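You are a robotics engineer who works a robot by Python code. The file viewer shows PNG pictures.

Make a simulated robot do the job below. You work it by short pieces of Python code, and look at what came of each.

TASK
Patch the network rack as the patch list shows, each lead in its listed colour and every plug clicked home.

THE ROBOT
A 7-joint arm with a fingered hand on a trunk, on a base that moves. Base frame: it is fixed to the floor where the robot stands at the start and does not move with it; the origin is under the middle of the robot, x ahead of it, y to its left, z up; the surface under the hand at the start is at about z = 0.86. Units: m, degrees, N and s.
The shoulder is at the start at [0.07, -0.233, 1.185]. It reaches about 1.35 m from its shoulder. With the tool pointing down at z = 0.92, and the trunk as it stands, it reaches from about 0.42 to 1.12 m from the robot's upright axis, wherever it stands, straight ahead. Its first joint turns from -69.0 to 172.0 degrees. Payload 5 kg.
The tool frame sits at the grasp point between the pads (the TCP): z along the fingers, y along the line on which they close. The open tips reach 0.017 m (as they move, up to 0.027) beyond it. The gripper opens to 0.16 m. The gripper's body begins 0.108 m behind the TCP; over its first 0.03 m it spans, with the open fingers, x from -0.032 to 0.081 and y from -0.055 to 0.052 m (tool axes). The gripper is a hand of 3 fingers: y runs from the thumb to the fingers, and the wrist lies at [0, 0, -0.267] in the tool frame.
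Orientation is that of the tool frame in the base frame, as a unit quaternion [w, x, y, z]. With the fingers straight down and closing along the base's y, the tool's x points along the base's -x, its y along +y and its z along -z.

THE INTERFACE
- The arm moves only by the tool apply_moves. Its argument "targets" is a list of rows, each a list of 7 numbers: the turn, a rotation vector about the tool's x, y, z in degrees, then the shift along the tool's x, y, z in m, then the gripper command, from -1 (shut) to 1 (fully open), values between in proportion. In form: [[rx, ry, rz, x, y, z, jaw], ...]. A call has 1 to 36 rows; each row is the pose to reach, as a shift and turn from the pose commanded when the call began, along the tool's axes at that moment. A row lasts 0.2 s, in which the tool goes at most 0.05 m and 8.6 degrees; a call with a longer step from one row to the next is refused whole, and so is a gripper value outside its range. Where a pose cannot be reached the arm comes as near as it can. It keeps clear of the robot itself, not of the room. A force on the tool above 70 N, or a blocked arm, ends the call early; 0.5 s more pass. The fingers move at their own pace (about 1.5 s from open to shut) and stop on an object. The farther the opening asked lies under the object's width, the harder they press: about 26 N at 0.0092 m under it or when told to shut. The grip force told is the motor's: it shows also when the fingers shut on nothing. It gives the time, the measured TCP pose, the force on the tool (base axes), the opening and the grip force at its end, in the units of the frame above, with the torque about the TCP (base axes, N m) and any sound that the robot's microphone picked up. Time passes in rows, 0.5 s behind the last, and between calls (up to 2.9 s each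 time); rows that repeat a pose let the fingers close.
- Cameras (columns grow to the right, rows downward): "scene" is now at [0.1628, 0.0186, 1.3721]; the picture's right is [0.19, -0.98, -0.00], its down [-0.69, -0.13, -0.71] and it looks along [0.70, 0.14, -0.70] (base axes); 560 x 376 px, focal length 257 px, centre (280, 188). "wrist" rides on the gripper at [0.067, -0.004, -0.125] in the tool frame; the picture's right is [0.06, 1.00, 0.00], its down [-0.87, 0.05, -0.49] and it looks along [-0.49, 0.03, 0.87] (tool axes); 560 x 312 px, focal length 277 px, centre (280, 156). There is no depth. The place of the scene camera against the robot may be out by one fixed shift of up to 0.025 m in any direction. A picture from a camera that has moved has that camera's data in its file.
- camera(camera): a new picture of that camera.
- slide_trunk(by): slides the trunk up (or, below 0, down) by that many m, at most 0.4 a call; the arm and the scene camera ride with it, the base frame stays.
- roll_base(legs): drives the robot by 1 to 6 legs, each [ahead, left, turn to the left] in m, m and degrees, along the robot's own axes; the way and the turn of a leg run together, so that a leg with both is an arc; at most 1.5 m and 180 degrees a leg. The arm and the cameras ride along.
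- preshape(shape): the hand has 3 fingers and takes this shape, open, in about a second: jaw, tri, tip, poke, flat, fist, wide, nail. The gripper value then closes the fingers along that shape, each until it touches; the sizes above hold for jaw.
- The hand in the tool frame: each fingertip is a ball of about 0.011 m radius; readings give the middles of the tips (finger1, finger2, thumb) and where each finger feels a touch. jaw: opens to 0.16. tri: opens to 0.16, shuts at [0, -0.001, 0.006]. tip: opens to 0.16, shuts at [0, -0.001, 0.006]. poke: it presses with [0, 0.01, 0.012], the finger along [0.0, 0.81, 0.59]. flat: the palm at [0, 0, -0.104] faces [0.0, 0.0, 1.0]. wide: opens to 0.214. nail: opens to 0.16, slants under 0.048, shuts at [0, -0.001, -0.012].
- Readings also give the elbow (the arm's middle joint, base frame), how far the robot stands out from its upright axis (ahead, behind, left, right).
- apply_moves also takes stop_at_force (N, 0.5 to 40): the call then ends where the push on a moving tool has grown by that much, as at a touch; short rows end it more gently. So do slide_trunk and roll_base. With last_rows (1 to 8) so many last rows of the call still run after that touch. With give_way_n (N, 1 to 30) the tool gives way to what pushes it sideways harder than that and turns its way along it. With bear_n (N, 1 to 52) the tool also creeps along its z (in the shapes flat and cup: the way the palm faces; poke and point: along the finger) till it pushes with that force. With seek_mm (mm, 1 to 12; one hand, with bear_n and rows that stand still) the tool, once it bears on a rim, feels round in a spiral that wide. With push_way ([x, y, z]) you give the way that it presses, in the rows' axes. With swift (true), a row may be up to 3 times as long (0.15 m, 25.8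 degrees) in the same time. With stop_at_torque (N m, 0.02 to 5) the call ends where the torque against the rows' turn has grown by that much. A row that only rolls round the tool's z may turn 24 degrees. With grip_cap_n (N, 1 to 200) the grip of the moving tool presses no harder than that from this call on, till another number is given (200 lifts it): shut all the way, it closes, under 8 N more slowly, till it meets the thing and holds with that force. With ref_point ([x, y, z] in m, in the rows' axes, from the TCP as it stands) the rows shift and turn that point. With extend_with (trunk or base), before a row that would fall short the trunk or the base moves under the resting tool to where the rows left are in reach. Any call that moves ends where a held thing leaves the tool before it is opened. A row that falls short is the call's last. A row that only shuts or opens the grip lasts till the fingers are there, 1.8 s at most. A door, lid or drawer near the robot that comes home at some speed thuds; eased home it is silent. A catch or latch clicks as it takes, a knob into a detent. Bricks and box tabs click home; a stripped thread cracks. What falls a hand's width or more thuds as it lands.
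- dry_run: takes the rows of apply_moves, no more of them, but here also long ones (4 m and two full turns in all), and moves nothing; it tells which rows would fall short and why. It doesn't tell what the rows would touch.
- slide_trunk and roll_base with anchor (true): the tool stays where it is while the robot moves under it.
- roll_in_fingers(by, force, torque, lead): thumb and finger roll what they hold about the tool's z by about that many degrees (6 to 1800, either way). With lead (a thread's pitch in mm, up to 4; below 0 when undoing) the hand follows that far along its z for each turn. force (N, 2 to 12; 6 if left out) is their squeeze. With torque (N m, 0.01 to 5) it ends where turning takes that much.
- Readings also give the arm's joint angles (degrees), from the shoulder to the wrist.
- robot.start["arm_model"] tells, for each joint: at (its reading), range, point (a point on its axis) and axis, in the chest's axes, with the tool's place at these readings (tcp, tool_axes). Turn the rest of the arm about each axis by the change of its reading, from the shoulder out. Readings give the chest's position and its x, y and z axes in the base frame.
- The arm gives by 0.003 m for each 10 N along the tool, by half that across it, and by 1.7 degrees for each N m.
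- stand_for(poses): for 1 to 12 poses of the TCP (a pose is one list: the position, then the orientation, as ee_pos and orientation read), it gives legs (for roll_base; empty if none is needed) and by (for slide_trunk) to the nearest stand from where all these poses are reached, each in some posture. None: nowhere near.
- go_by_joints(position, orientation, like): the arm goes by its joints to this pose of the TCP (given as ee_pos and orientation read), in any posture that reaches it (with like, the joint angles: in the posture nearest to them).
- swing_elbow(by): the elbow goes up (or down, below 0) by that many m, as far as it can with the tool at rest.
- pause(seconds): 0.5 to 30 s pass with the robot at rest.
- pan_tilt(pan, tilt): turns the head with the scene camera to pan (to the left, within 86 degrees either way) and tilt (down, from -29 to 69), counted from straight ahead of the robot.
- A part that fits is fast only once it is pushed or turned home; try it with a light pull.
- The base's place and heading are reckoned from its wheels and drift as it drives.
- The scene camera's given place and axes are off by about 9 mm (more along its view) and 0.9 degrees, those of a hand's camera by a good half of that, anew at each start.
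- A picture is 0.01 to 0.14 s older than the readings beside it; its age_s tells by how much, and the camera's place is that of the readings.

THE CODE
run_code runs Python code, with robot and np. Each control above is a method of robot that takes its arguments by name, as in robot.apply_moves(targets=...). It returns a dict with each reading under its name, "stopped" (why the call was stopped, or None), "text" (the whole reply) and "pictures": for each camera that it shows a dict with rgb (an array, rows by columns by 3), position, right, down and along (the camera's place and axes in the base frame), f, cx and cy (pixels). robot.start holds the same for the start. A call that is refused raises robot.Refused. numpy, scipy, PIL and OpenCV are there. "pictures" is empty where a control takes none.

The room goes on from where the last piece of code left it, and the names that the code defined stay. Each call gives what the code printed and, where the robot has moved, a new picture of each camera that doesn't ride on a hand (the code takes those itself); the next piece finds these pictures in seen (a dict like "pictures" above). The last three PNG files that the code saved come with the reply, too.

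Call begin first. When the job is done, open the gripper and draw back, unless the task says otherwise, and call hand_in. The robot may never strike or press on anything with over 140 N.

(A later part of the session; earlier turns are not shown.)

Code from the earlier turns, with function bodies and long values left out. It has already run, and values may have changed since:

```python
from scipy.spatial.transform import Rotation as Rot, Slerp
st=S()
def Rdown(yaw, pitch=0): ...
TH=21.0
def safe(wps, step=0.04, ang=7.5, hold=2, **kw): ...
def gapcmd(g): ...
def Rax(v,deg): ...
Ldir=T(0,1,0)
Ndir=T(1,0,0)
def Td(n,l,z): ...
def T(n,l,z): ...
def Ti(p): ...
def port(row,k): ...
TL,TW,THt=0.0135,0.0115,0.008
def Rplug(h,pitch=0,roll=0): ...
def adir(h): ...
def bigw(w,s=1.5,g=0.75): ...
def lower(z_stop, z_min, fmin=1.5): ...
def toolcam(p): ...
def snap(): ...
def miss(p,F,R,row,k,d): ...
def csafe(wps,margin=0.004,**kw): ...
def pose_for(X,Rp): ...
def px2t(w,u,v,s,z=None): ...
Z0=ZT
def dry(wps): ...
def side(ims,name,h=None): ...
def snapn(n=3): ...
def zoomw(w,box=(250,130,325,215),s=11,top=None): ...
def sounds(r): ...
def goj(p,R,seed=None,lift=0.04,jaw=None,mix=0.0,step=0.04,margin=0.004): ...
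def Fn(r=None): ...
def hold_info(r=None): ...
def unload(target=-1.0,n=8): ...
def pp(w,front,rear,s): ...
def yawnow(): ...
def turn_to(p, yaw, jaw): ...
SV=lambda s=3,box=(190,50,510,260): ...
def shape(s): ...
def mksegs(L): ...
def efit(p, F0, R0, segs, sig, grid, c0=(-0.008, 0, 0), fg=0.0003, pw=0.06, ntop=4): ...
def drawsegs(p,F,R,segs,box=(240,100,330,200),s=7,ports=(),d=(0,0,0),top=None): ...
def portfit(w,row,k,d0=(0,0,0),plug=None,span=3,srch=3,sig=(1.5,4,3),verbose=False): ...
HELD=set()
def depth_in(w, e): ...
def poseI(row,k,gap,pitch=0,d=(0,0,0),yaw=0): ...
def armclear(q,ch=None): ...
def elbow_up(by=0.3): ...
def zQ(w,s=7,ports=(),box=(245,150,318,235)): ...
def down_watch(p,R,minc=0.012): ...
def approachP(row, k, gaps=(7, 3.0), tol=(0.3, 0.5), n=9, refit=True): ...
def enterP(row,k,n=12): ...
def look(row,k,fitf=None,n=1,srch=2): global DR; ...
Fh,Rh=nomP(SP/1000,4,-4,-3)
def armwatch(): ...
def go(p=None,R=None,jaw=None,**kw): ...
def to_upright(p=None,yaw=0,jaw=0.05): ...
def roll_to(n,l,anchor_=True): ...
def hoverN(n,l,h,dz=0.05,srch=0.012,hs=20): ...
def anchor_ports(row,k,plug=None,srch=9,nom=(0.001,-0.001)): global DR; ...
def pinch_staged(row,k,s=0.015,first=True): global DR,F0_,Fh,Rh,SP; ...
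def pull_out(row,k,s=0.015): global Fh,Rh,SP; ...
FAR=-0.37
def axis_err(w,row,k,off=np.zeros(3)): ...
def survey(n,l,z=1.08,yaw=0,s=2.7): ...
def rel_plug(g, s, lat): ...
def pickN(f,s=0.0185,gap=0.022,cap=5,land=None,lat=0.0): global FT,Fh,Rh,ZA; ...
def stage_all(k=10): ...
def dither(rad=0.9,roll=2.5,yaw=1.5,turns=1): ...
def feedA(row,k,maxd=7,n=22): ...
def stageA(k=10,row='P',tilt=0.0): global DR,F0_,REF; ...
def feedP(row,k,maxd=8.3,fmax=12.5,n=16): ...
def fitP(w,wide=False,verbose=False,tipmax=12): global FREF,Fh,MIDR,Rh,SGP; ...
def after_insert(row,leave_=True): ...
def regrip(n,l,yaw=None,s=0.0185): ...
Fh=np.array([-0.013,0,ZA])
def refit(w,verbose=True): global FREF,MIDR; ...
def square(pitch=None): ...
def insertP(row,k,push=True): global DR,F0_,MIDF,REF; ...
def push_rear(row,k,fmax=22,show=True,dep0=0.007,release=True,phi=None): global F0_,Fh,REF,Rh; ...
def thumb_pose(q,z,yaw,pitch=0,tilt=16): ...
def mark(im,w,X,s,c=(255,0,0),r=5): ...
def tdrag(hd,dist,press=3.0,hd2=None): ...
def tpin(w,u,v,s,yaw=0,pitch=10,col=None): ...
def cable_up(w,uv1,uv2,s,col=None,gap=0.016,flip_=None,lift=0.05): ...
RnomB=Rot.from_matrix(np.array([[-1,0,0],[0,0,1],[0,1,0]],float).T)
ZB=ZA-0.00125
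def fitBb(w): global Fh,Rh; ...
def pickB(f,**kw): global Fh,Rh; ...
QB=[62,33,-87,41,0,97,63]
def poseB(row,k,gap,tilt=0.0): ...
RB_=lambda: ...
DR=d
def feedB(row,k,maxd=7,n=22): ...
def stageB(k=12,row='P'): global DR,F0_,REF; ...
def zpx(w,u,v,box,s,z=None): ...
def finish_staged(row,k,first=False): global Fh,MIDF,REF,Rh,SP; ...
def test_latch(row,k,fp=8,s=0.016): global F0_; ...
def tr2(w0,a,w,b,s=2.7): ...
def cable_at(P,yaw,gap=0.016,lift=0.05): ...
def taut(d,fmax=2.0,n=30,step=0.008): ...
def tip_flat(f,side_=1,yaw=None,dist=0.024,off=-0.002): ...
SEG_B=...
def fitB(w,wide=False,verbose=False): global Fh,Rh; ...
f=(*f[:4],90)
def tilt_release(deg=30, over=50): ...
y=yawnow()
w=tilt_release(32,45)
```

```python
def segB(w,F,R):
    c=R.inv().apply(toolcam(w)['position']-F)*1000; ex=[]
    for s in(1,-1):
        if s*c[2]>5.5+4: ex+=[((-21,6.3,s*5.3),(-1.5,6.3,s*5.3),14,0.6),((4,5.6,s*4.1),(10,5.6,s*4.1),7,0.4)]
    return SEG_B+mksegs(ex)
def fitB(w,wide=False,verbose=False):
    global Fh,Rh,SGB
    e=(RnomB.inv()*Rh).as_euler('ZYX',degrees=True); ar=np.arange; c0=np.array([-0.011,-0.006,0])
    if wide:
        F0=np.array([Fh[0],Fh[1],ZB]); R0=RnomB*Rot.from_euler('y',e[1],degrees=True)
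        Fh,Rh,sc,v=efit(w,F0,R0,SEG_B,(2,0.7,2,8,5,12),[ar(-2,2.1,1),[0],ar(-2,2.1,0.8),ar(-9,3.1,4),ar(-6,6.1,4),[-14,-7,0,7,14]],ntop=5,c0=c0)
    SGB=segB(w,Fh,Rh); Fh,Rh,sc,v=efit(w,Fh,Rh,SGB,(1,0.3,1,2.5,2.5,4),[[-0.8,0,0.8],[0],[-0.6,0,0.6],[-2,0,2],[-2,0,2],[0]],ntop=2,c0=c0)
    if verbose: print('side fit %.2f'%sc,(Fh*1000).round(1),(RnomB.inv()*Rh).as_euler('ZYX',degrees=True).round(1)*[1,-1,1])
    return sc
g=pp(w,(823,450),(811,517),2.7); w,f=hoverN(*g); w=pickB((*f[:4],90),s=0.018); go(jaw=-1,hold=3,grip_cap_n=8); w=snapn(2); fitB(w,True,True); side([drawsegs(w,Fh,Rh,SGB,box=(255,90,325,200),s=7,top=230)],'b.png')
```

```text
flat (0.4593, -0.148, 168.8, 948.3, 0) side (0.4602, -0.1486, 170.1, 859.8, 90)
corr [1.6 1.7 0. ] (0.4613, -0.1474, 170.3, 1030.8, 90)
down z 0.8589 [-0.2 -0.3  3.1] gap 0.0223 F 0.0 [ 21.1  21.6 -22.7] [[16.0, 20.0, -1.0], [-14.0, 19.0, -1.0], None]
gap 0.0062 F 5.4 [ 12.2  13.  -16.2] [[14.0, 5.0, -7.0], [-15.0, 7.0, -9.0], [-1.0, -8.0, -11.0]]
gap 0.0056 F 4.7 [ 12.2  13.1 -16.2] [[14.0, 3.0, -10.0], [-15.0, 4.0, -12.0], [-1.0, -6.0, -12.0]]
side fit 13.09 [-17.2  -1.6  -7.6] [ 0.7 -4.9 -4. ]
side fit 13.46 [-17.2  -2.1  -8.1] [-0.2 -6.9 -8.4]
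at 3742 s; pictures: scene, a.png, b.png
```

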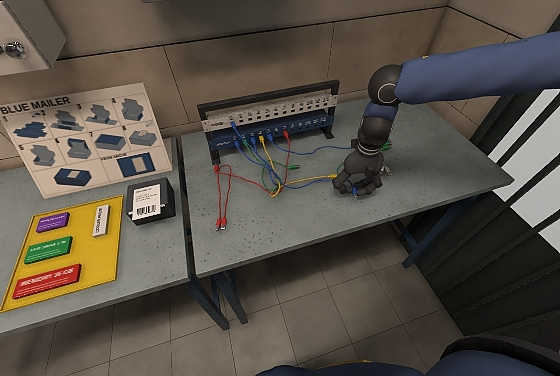

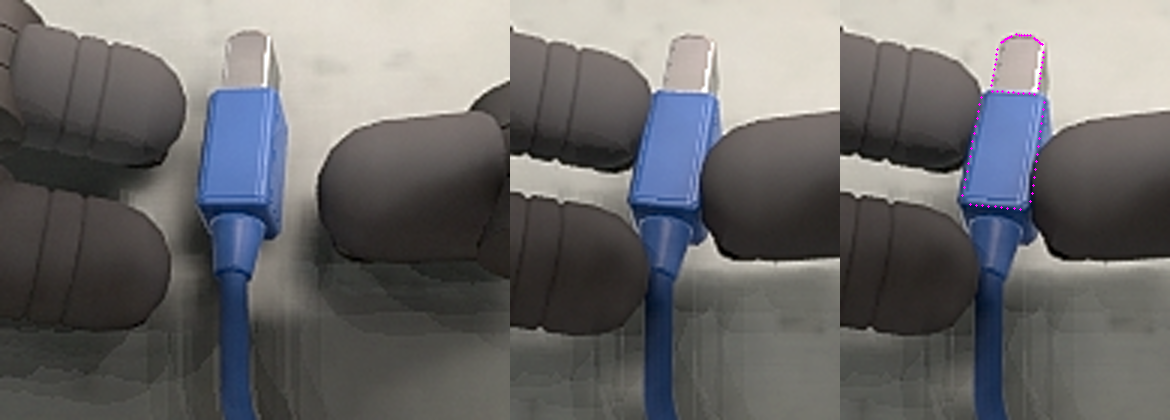

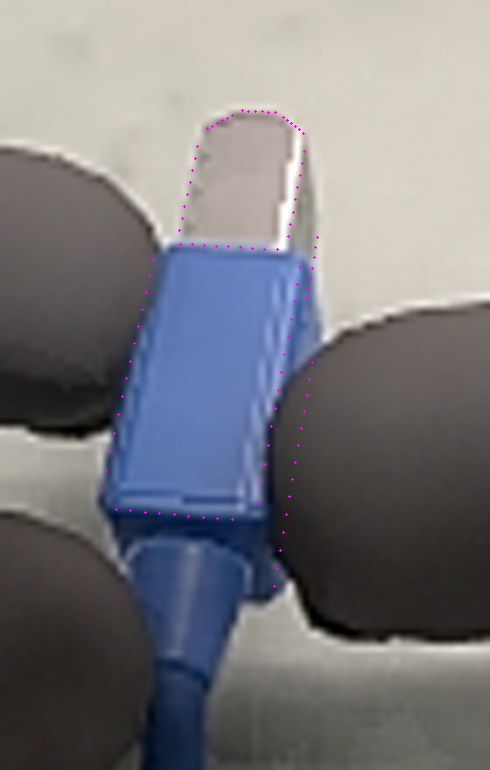

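```python
def poseB(row,k,gap,yawk=0.0):
    # plug square to the socket; yawk: share of the grip's own yaw that is left uncorrected
    e=(RnomB.inv()*Rh).as_euler('ZYX',degrees=True); Rp=Rplug(min(e[0],0)*0.7,0,0); return pose_for(port(row,k)+Td(*DR)-Ndir*gap-Rp.apply([TL,0,0]),Rp)
def pre_stageB(k=12):
    global DR
    safe([(st.p+[0,0,max(0,0.96-st.p[2])],st.R,-1)],step=0.02); safe(turn_to(T(0.60,-0.14,1.02),0,-1),step=0.025); safe([(T(0.66,-0.15,1.0),Rdown(TH),-1)],step=0.025)
    DR=np.array([0.001,-0.001,0.001]); p,Rt=poseB('P',k,0.07); goj(p,Rt,QB,lift=0.0,step=0.025); print(Ti(st.r['elbow']).round(2),'%.3f'%armclear(st.r['joint angles'])); hold_info()
    fitB(snapn(2),True,True); p,Rt=poseB('P',k,0.028); csafe([(p,Rt,-1)],step=0.015,hold=3,stop_at_force=4); w=snapn(2); fitB(w,False,True)
    DR,q_=portfit(w,'P',k,DR,(Fh,Rh),srch=8,sig=(4,6,6),span=4); print(DR*1000,q_,miss(w,Fh,Rh,'P',k,DR)); return w
w=pre_stageB(); side([bigw(w,1.8),drawsegs(w,Fh,Rh,SGB,box=(240,50,330,200),s=5,top=230,ports=[('P',k) for k in(10,11,12)],d=DR)],'a.png')
```

```text
[ 0.22 -0.43  1.22] 0.073
gap 0.0054 F 7.8 [ 11.3  13.1 -15.5] [[14.0, 3.0, -8.0], [-14.0, 4.0, -13.0], [-1.0, -8.0, -12.0]]
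side fit 13.19 [-17.1  -2.4  -8.9] [-3.  -7.5 -5.3]
side fit 12.29 [-17.2  -2.6  -9.1] [-3.9 -8.4 -6.8]
[ 2.3958 -2.8746  1.6014] (np.float64(1.3829329080366206), np.float64(45.18121918587902)) (array([ 0.0281, -0.0047,  0.0012]), array([-2.5877, -0.902 , -1.5203]))
at 3768 s; pictures: scene, a.png
```

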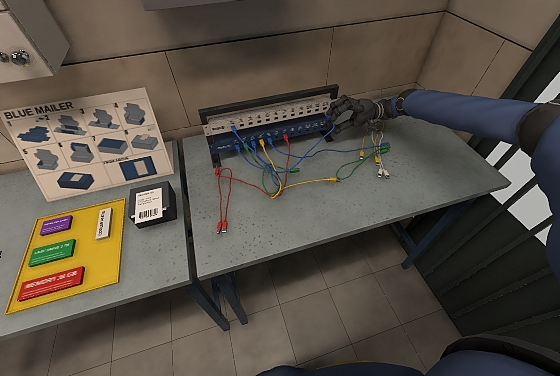

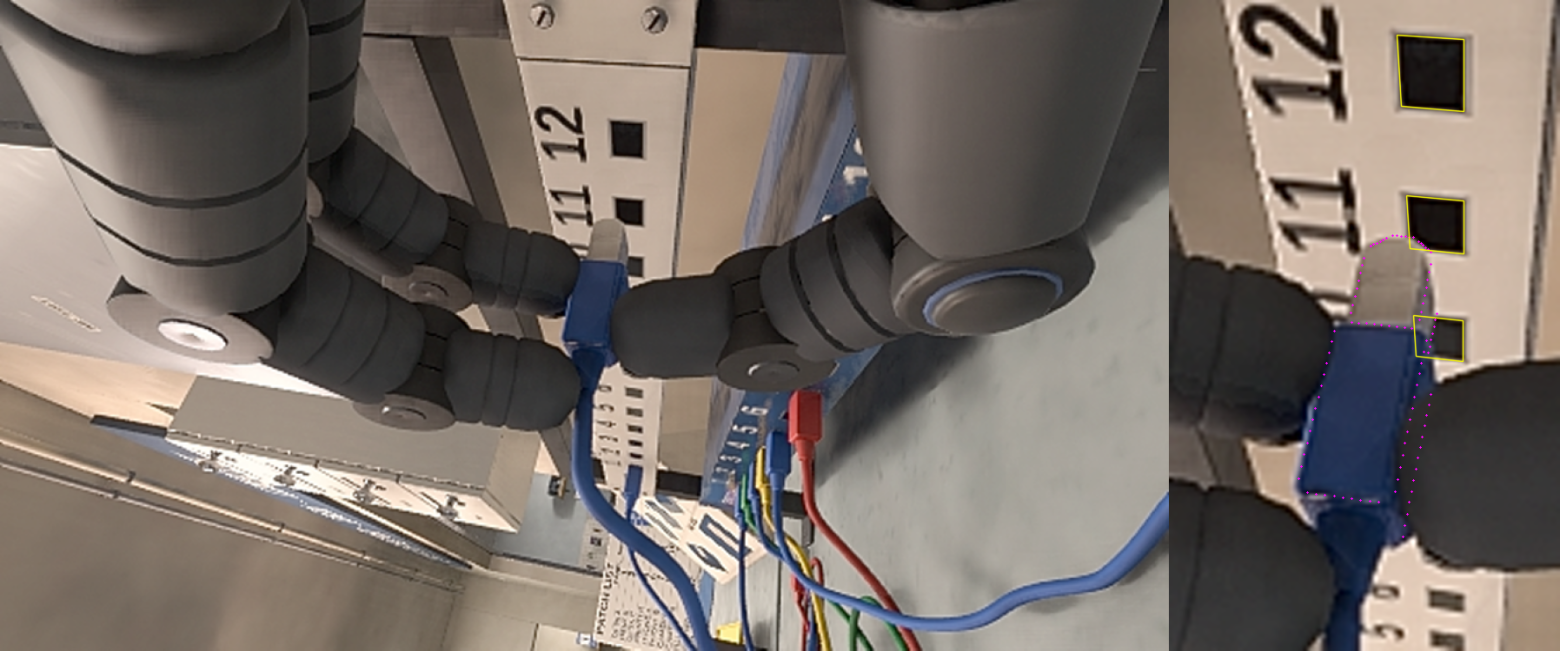

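```python
REF=None; F0_=Fn(); p,Rt=poseB('P',12,0.016); go(p-Ldir*0.012,Rt,step=0.01,hold=3,stop_at_force=4); look('P',12,fitB,srch=3)
approachP('P',12,gaps=(8,),tol=(1,1),n=3,refit=False); fitB(snapn(2),False,True); w,e=approachP('P',12,gaps=(2.5,),tol=(0.4,0.5),refit=False); F0_=Fn()
zB=lambda w,k=12: drawsegs(w,Fh,Rh,SGB,box=(255,80,325,190),s=6,top=200,ports=[('P',k)],d=DR)
a=zB(snapn(2)); w,e,f=enterP('P',12); w=snapn(2); side([a,zB(w),zoomw(w,(255,80,325,190),6,200)],'a.png')
```

```text
approach 15.1(-10.3,-2.7) 10.4(-1.7,-0.9) 8.0(-0.7,-0.4) [-4.6  0.4 -1.6]
side fit 14.79 [-16.8  -2.6  -9.4] [-5.4 -8.1 -7.2]
approach 8.1(-1.0,-0.5) 3.6(-1.0,-0.4) 1.3(1.6,0.0) 2.5(-0.3,0.5) [-4.   0.3 -0.6]
enter -1.4(0.3,0.6)F[0.2, 0.4, -0.3] 0.1(0.8,0.1)F[-0.5, -0.3, 0.2] -0.2(-1.7,-0.9)F[-1.2, -1.5, 0.1]
at 3778 s; pictures: scene, a.png
```

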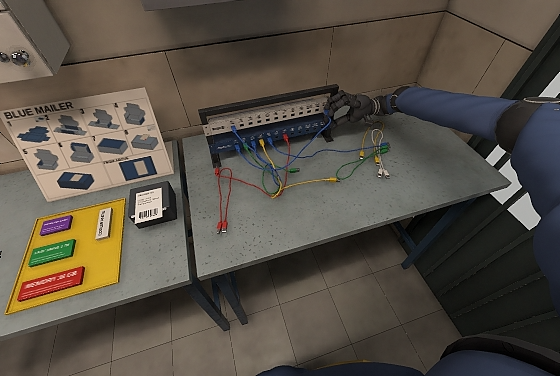

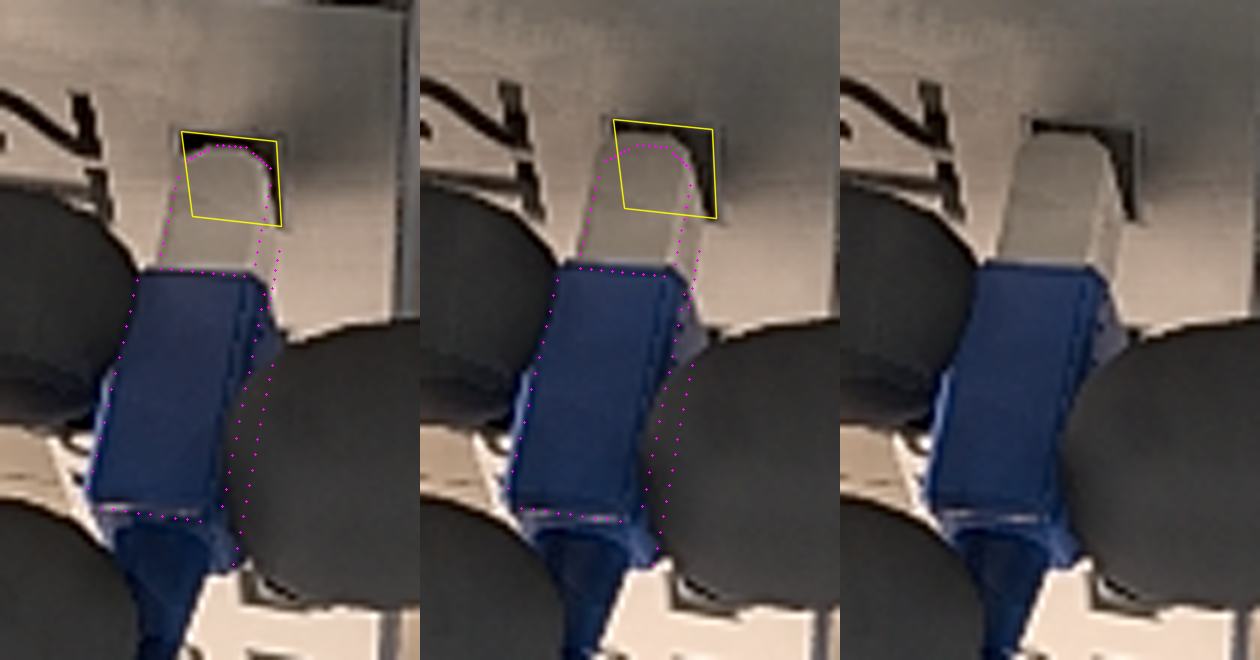

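```python
def feedB(row,k,maxd=6.5,n=20,fmax=12):
    log=[]; res='n'; f=Fn()-F0_; dep=0; stuck=0; e=np.zeros(3); ims=[]
    for i in range(n):
        if f[0]>-3.5: sd=np.clip(np.where(abs(f[1:])>0.5,f[1:],0)*0.35,-0.8,0.8)
        else: sd=np.clip(np.where(abs(f[1:])>1.2,f[1:],0)*0.2,-0.6,0.6)
        dn=1.1
        if f[0]<-4.5 and dep<4.3: stuck+=1; dither(rad=0.6,roll=2.5 if stuck%2 else -3.5,yaw=0.8); log.append('d'); dn=0.8
        r=go(st.p+Td(dn,*sd)/1000,hold=2); f=Fn()-F0_; w,e,ang=look(row,k,fitBb); dep=depth_in(w,e)
        log.append('%.1f(%.1f,%.1f)F%s%s'%(dep,e[1],e[2],np.round(f,1).tolist(),sounds(r) or '')); ims.append(zoomw(w,(255,80,325,190),2,200))
        if dep>maxd: res='deep'; break
        if f[0]<-4 and dep<0.8: res='rim'; break
        if f[0]<-fmax or stuck>5: res='force'; break
    print(' '.join(log),res); side(ims[-11:],'b.png'); return w,dep,res
def fitBb(w):
    global Fh,Rh
    Fh,Rh,sc,v=efit(w,Fh,Rh,SEG_B[3:7],(1.0,0.1,0.5,3,1.5,2),[[-1,0],[0],[0],[-2,0,2],[0],[0]],ntop=1,c0=(-0.011,-0.006,0)); return sc
go(st.p+Td(0,-0.001,-0.0008),hold=2); print(Fn()-F0_); w,dep,res=feedB('P',12); hold_info(); print((RnomB.inv()*Rh).as_euler('ZYX',degrees=True).round(1)); side([zB(w),zoomw(w,(255,80,325,190),6,200)],'a.png')
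```

```text
[-0.4501 -0.7919  0.15  ]
1.3(0.1,0.7)F[-2.0, -0.9, 0.2] 1.5(-0.1,1.0)F[-4.4, -1.7, 0.1] 3.2(-0.7,1.1)F[-4.2, -0.7, -0.6] 4.1(0.0,1.4)F[-5.4, -1.1, 0.1] d 5.2(0.1,1.3)F[-4.2, 0.3, -0.8] 5.1(0.0,1.4)F[-4.3, 0.6, -1.1] 5.8(-0.4,1.5)F[-4.5, 0.2, -0.6] 5.4(-2.1,1.5)F[-9.2, -0.5, 0.1] 7.0(0.6,2.7)F[-11.8, -0.7, 0.5] deep
gap 0.0051 F 8.1 [ 11.3  11.9 -15.5] [[12.0, 4.0, -6.0], [-16.0, 5.0, -12.0], [-2.0, -6.0, -11.0]]
[ -8.9  10.6 -12.4]
at 3788 s; pictures: scene, b.png, a.png
```

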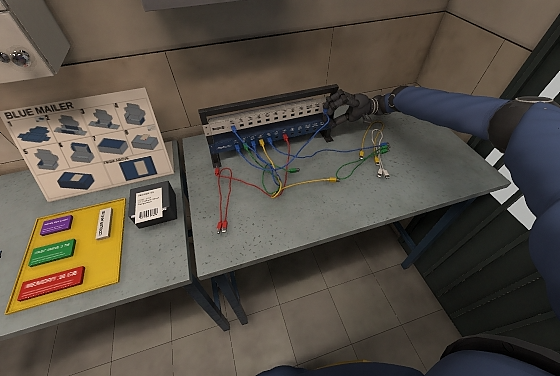

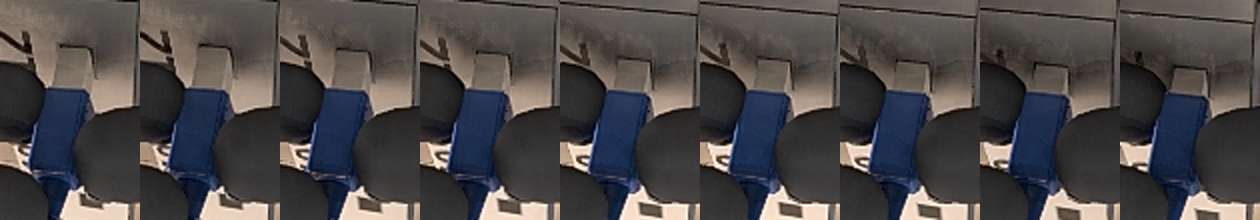

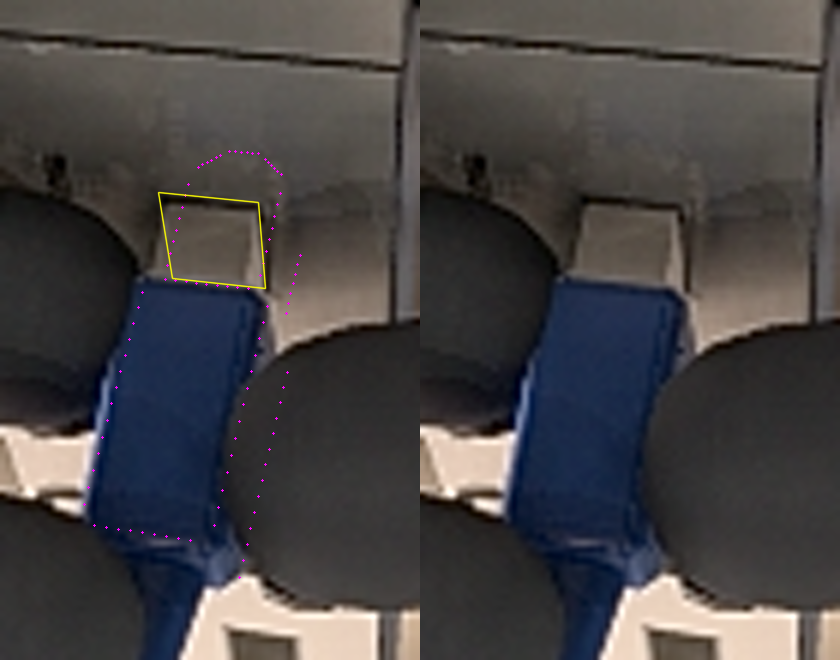

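```python
def releaseB(row,k):
    unload(); f=Fn()-F0_; go(st.p+Td(0,*np.clip(f[1:]*0.3,-1,1)/1000),hold=2)
    go(jaw=gapcmd(0.022),hold=5); go(st.p+Td(-0.004,-0.03,0),step=0.01,hold=1); w=snap(); go(st.p+Td(-0.07,-0.03,0.02),hold=1); go(st.p+Td(-0.04,0.0,0.07),hold=1); HELD.add((row,k)); to_upright(T(0.60,-0.14,1.13)); shape('jaw'); go(jaw=gapcmd(0.045),hold=2); return w
w=releaseB('P',12); a=zoomw(w,(220,80,360,260),3,200); ims=pinch_staged('P',12); side([a]+ims,'a.png')
```

```text
rack [ 3.2 -4.5  2.3] [ 1.3 43.1] plug 9.8 [ 1.8  0.3  0.1 -6.5  5.2  1.2]
rack [ 3.5 -3.9  2.5] [ 1.3 31.3] plug 11.0 [-0.4  0.8  0.   4.3  7.  -1.7]
corr [ 2.4 -1.1 -2. ] depth 6.9
rack [ 3.5 -4.5  2.5] [ 1.3 27.8] plug 10.4 [-0.4  0.7  0.1  4.9  7.  -1.5]
corr [-0.2 -0.6  0.7] depth 6.5
gap 0.0023 F 22.0 [ 12.   -1.6 -13.1] [[11.0, 5.0, 6.0], None, [2.0, -6.0, 5.0]]
at 3833 s; pictures: scene, a.png
```

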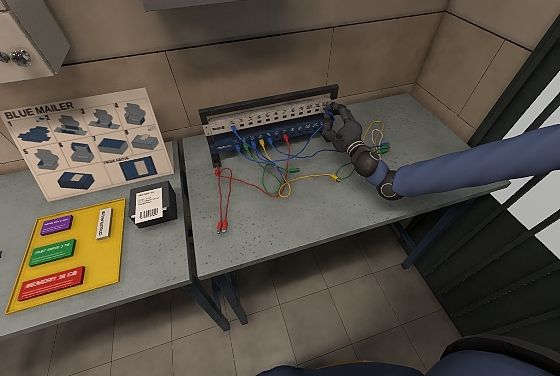

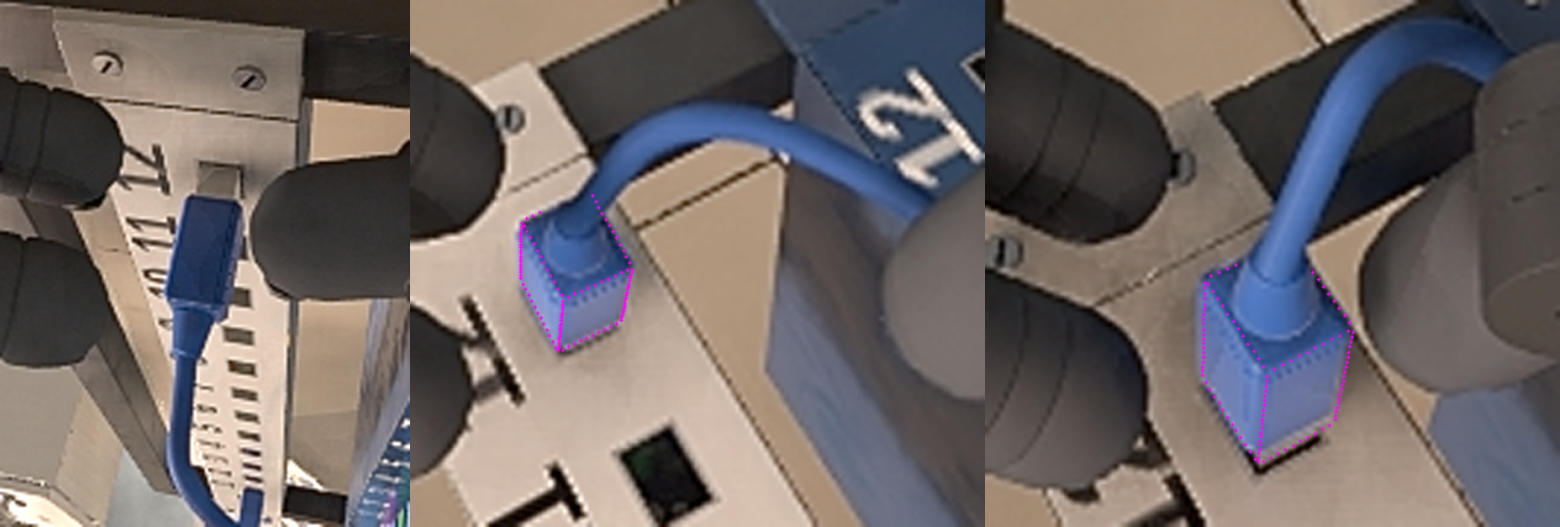

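```python
def transfer(row,k,pitch=None,far=True):
    global DR,REF,F0_
    pitch=(-4 if row=='S' else -2) if pitch is None else pitch
    p,R=poseI(row,k,0.03,pitch); csafe([(T(0.70,Ti(st.p)[1],1.03),st.R,-1)],step=0.02)
    if far: elbow_up(0.15); roll_to(FAR,0.267); elbow_up(0.3)
    l0,l1=Ti(st.p)[1],Ti(p)[1]
    for t in np.linspace(0,1,int(abs(l1-l0)/0.08)+2)[1:]:
        armwatch(); csafe([(T(0.70,l0+(l1-l0)*t,1.03),st.R,-1)],step=0.025,hold=0)
    p,R=poseI('P',k,0.04,pitch); go(p,R,step=0.015,hold=3,stop_at_force=4); hold_info()
    w=anchor_ports('P',k,(Fh,Rh)); fitP(w,False,True); a=zQ(w,6); p,R=poseI(row,k,0.03,pitch)
    if row=='S': elbow_up(0.2); down_watch(p+Td(-0.01,0.008,0.008),R)
    w=snapn(2); hold_info(); side([a,bigw(w,1.7)],'a.png'); return w
w=pull_out('P',12); side([zQ(w,7),SV(2.8)],'b.png'); w=transfer('P',2)
```

```text
[np.float64(2.9), np.float64(0.1), np.float64(0.1), np.float64(0.2), np.float64(0.1)] gap 0.0 F 22.4 [ 11.8  -2.1 -13.6] [[11.0, 5.0, 6.0], None, [2.0, -6.0, 4.0]]
pinch fit 0.67 [14.9 -0.4  0.5] [11.5 -6.  -4.6]
elbow [ 0.25 -0.44  1.34] [82.8, 59.3, -144.2, 112.2, 78.9, -36.4, 92.0] arm clear 0.063
base [-0.376  0.266  0.   ] -0.87 None [ 0.695 -0.173  1.029] elbow [ 0.1  -0.35  1.35]
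elbow [ 0.12 -0.33  1.38] [89.7, 41.2, -146.4, 80.3, 52.2, -42.4, 131.2] arm clear 0.101
gap 0.0 F 22.0 [ 11.8  -2.1 -12.3] [[11.0, 6.0, 5.0], None, [0.0, -6.0, 4.0]]
anchor [-0.3 -2.3  2.6] [ 1.2 31.6]
pinch fit 0.75 [14.7 -0.3  0.5] [11.3 -7.2 -4.4]
gap 0.0 F 22.0 [ 11.8  -2.1 -12.3] [[11.0, 6.0, 5.0], None, [0.0, -6.0, 4.0]]
at 3856 s; pictures: scene, b.png, a.png
```

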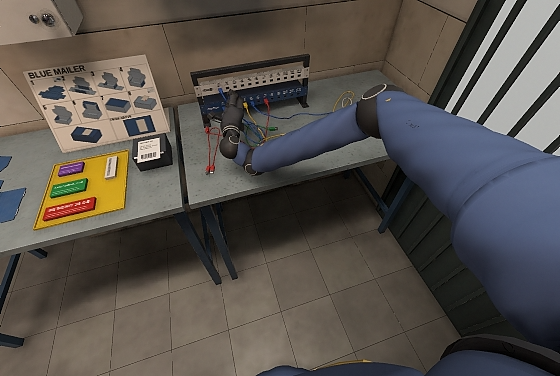

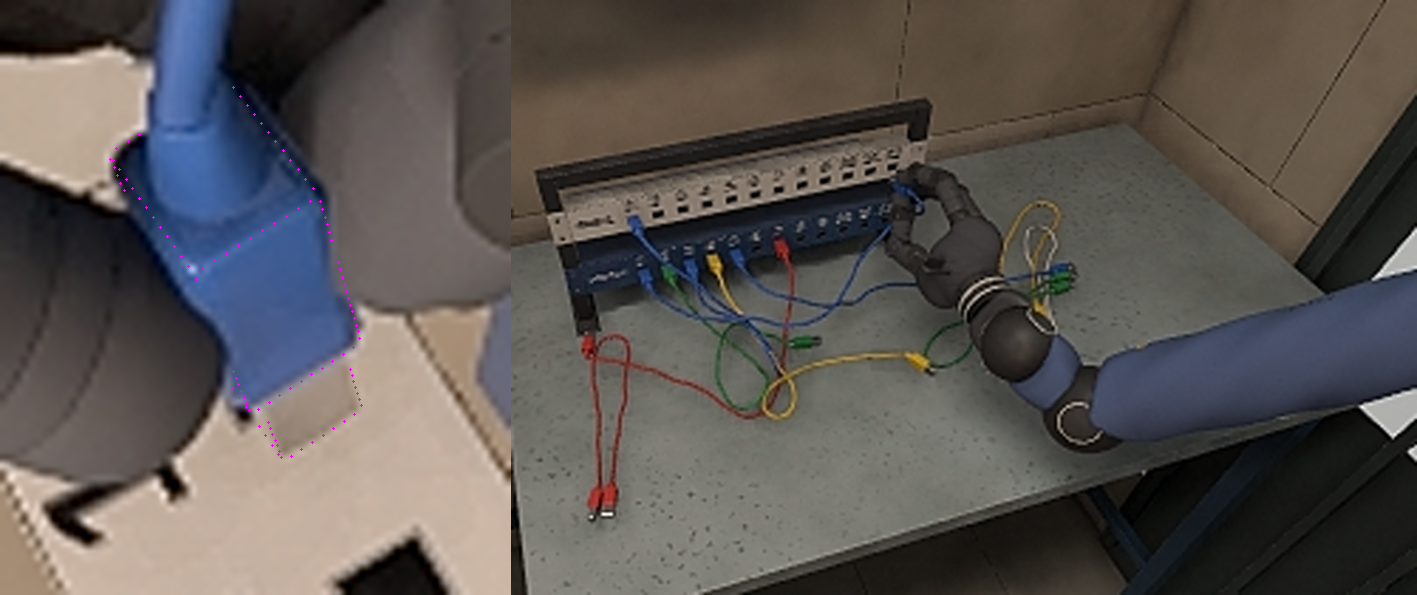

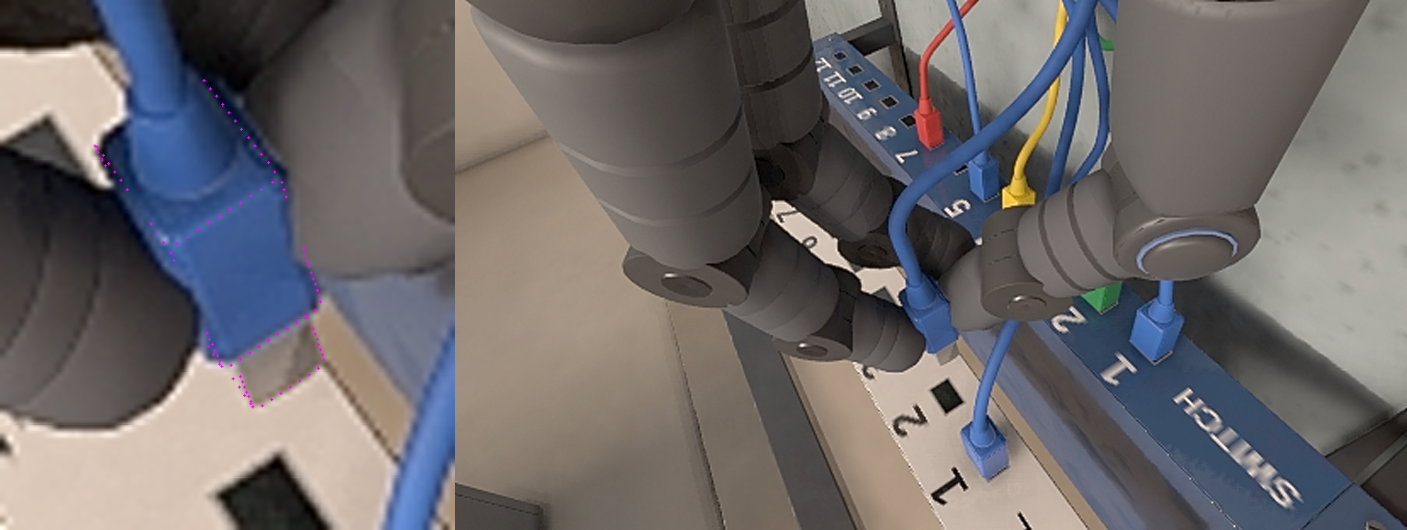

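```python
ok=insertP('P',2); print(ok)
```

```text
pinch fit 0.72 [14.7 -0.3  0.5] [11.3 -7.3 -4.2]
squared from [-0.2 -3.5  0.3]
[elbow up: 0.075] approach 37.7(14.5,6.2) 13.1(2.2,1.3) 10.2(1.2,1.1) [ 0.2 -0.9 -0. ]
pinch fit 0.73 [14.6  0.1  0.5] [12.5 -7.2 -3.6]
approach 8.9(-0.5,0.8) 4.5(1.2,0.0) 4.1(-0.2,-0.3) [ 1.3 -0.7  0.6]
enter -2.7(-0.2,-1.1)F[0.2, 0.1, -0.1] -1.1(-0.9,-1.0)F[0.0, 0.6, 0.3] 1.0(-0.3,0.2)F[0.2, 0.8, 0.9] 1.2(0.4,0.1)F[0.3, 1.1, 0.7]
1.7(1.4,0.0)F[0.3, 0.7, 0.4] 2.4(1.4,0.0)F[-0.0, 0.7, 0.8] 3.5(1.3,0.1)F[-1.6, 0.4, 0.5] 3.9(1.2,0.1)F[-2.2, 0.3, 1.3] 5.5(0.8,-0.2)F[-3.4, 0.4, 0.3] 6.6(0.5,-0.3)F[-4.3, 0.1, -0.7] 9.1(0.2,-0.0)F[-4.7, -0.5, 0.4] deep
gap 0.0 F 22.0 [ 11.8  -2.1 -12.3] [[11.0, 6.0, 6.0], None, [0.0, -5.0, 4.0]]
rack [ 2.6 -1.6  2.9] [0.6 5.3] plug 9.3 [-1.3 -0.6 -0.   5.8 -2.6 -0.3]
gap 0.0017 F 5.1 [ 12.1   3.7 -11.3] [[12.0, 5.0, 11.0], None, [1.0, -4.0, 9.0]]
37.2(-0.9,-0.3)[-2, 0, 0] 39.0(-1.3,1.1)[-6, 1, 0] 37.2(-1.0,1.2)[-9, 2, 0] 35.0(0.1,0.8)[-11, 2, 0] 33.6(-0.2,0.4)[-9, 3, 0] 33.5(-0.9,-0.4)[-14, 2, 0] 33.6(-1.5,-0.5)[-15, 1, 0] 31.9(-1.4,-0.1)[-15, 4, 0] 31.7(-1.5,-0.4)[-16, 3, 0] 30.1(-0.9,0.1)[-15, 3, -1]['heard: snap'] 30.0(-2.1,0.3)[-17, 2, 0] 29.9(-2.0,0.3)[-16, 3, -1] 29.6(-1.4,0.2)[-17, 5, 0] 29.7(-1.8,0.7)[-18, 5, 0] 29.5(-1.7,0.6)[-18, 4, -1] 29.1(-1.7,0.5)[-20, 5, -2] 28.6(-2.2,0.5)[-23, 4, -2] snapped True
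gap 0.0033 F 17.6 [ 12.1   0.2 -11.4] [[11.0, 6.0, 7.0], None, [3.0, -4.0, 7.0]]
True
at 3905 s; pictures: scene, b.png, a.png
```

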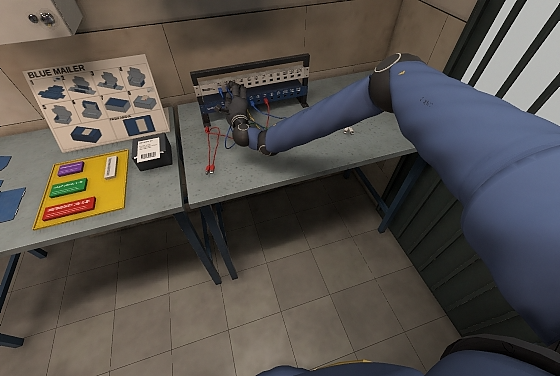

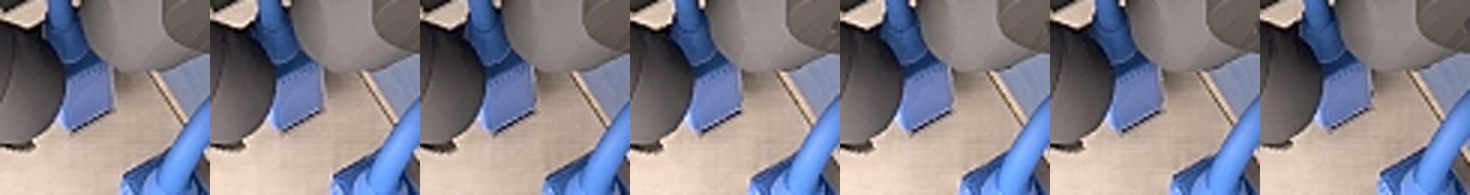

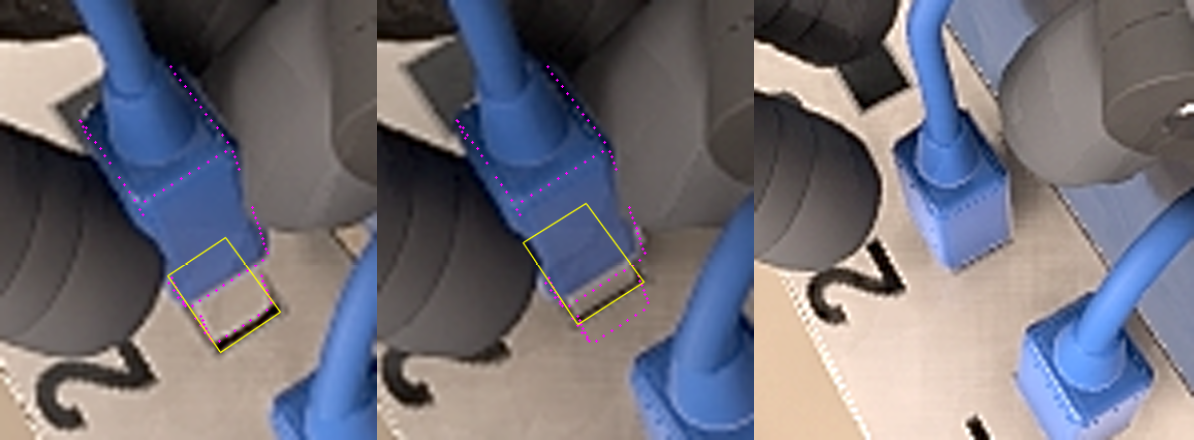

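```python
after_insert('P'); safe(turn_to(T(0.55,0.0,1.12),0,gapcmd(0.12))); w=survey(0.60,-0.30,1.02,0); side([SV(2.8)],'b.png')
```

```text
base [-0.108  0.269  0.   ] -0.77 None [0.527 0.165 1.14 ] elbow [ 0.39 -0.21  1.65]
elbow [ 0.22 -0.45  1.51]
at 3933 s; pictures: scene, a.png, b.png
```

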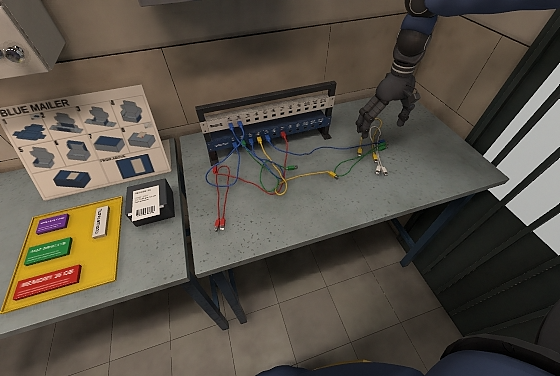

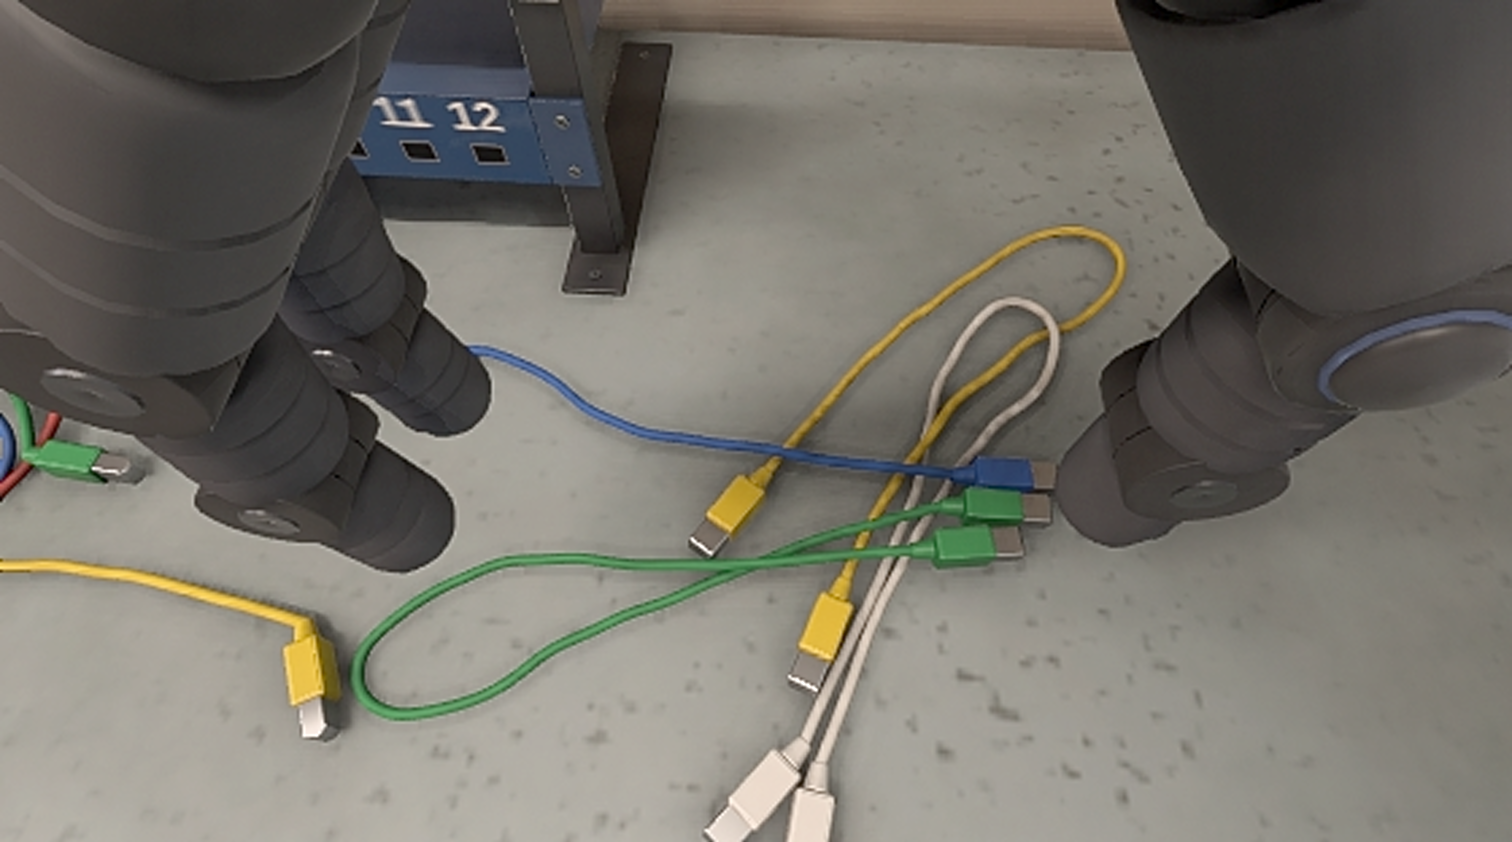

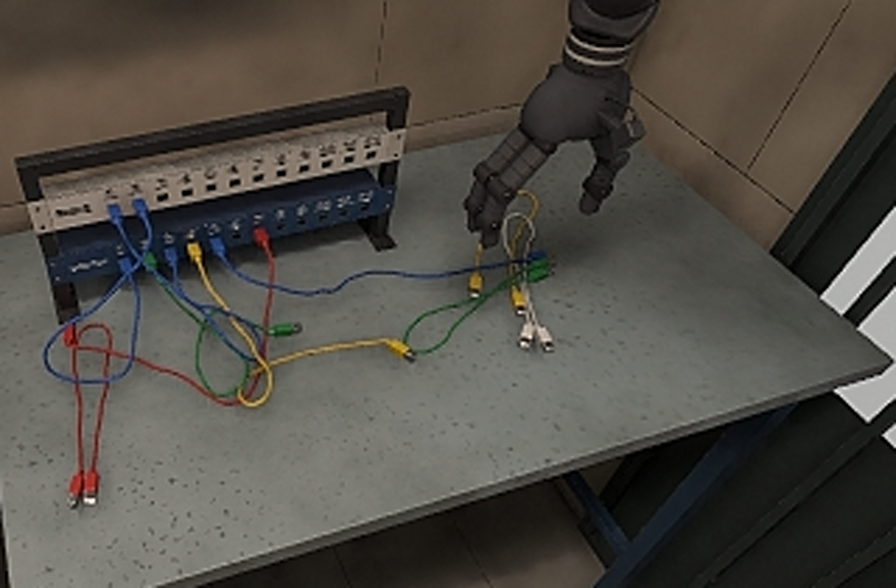

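```python
P=px2t(w,665,437,2.7,Z0+0.003); print(P); COL='blue'; w=cable_at(P,-95,lift=0.10); side([SV(3)],'b.png')
```

```text
[ 0.6861 -0.2525  0.863 ]
z 0.8597
gap 0.0162 F 0.1 [ 17.7  18.2 -20. ] [[15.0, 19.0, -2.0], [-15.0, 17.0, -2.0], [0.0, -20.0, -2.0]]
gap 0.0 F 3.9 [  6.4   7.5 -11.8] [None, [-15.0, 7.0, -1.0], [-0.0, -12.0, -2.0]]
gap 0.0 F 4.2 [  6.4   7.5 -10.5] []
at 3952 s; pictures: scene, a.png, b.png
```

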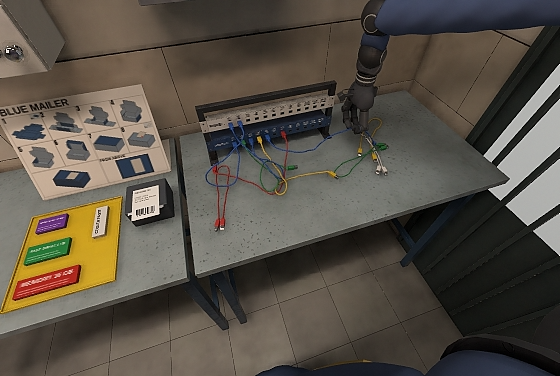

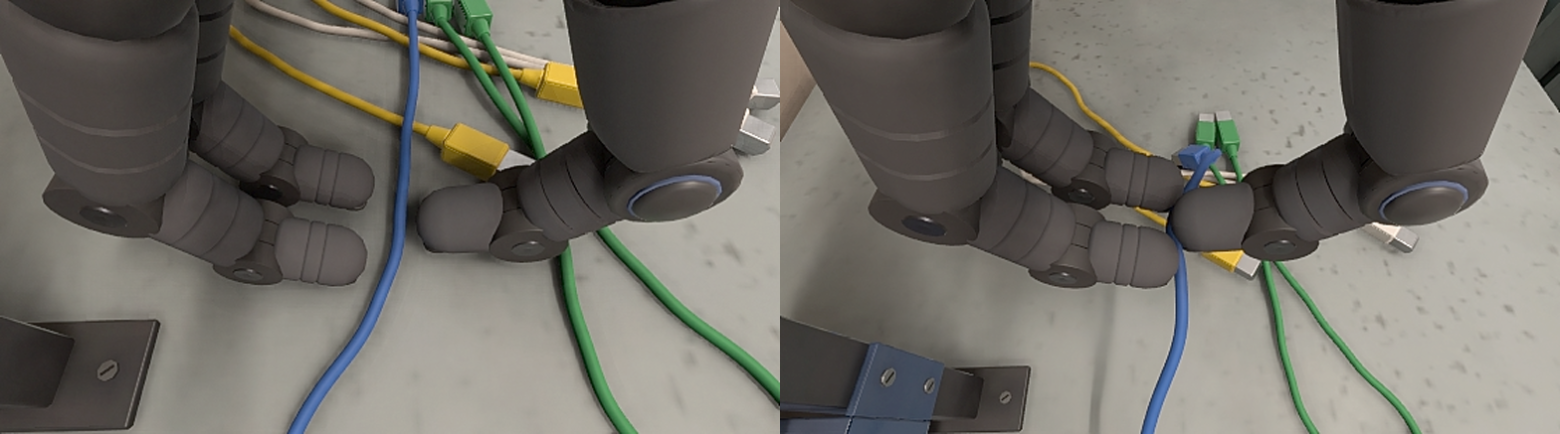

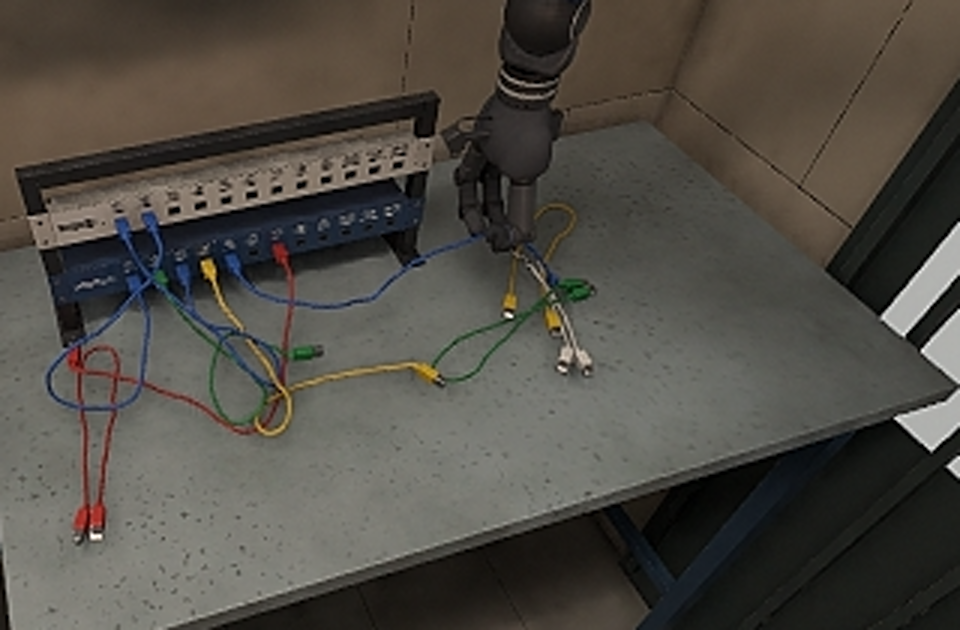

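```python
F0_=Fn(); csafe([(T(0.675,-0.245,1.015),Rdown(TH-95),-1)],step=0.02,hold=3); a=SV(3,(280,90,420,230)); csafe([(T(0.53,-0.13,1.02),Rdown(TH-115),-1)],step=0.02,hold=5); b=SV(3,(280,90,420,230)); w=snap(); print(Fn()-F0_); side([a,b,bigw(w,1.4)],'a.png')
```

```text
[ 0.0687 -0.1009 -0.2   ]
at 3959 s; pictures: scene, a.png
```

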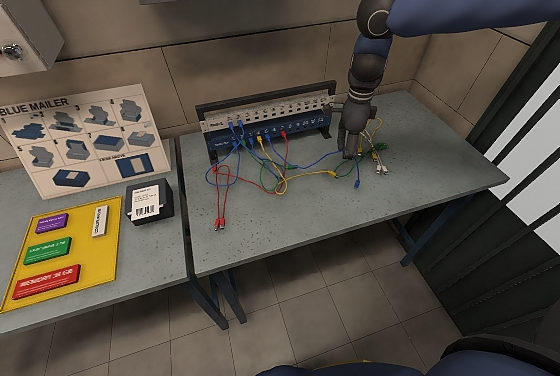

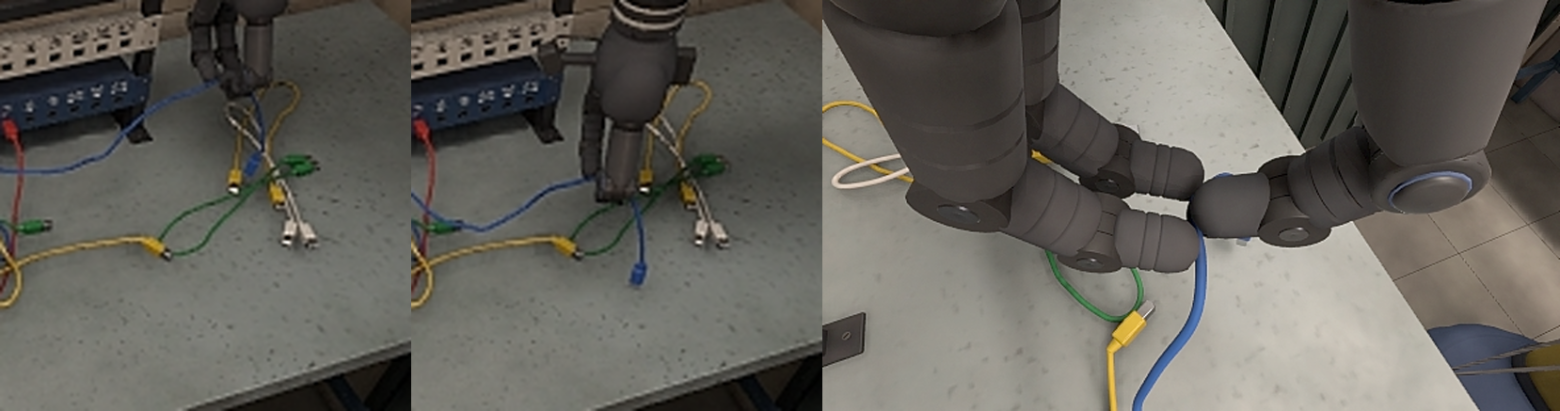

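```python
R=Rdown(TH-105); csafe([(T(0.505,-0.13,1.01),R,-1),(T(0.505,-0.085,0.965),R,-1),(T(0.51,-0.04,0.91),R,-1)],step=0.015,hold=1); safe([(T(0.51,-0.03,0.885),R,-1)],step=0.01); go(jaw=gapcmd(0.03),hold=5); go(st.p+[0,0,0.06],hold=1); w=survey(0.48,-0.14,0.98,0)
```

```text
elbow [ 0.23 -0.45  1.49]
at 3974 s; pictures: scene, a.png
```

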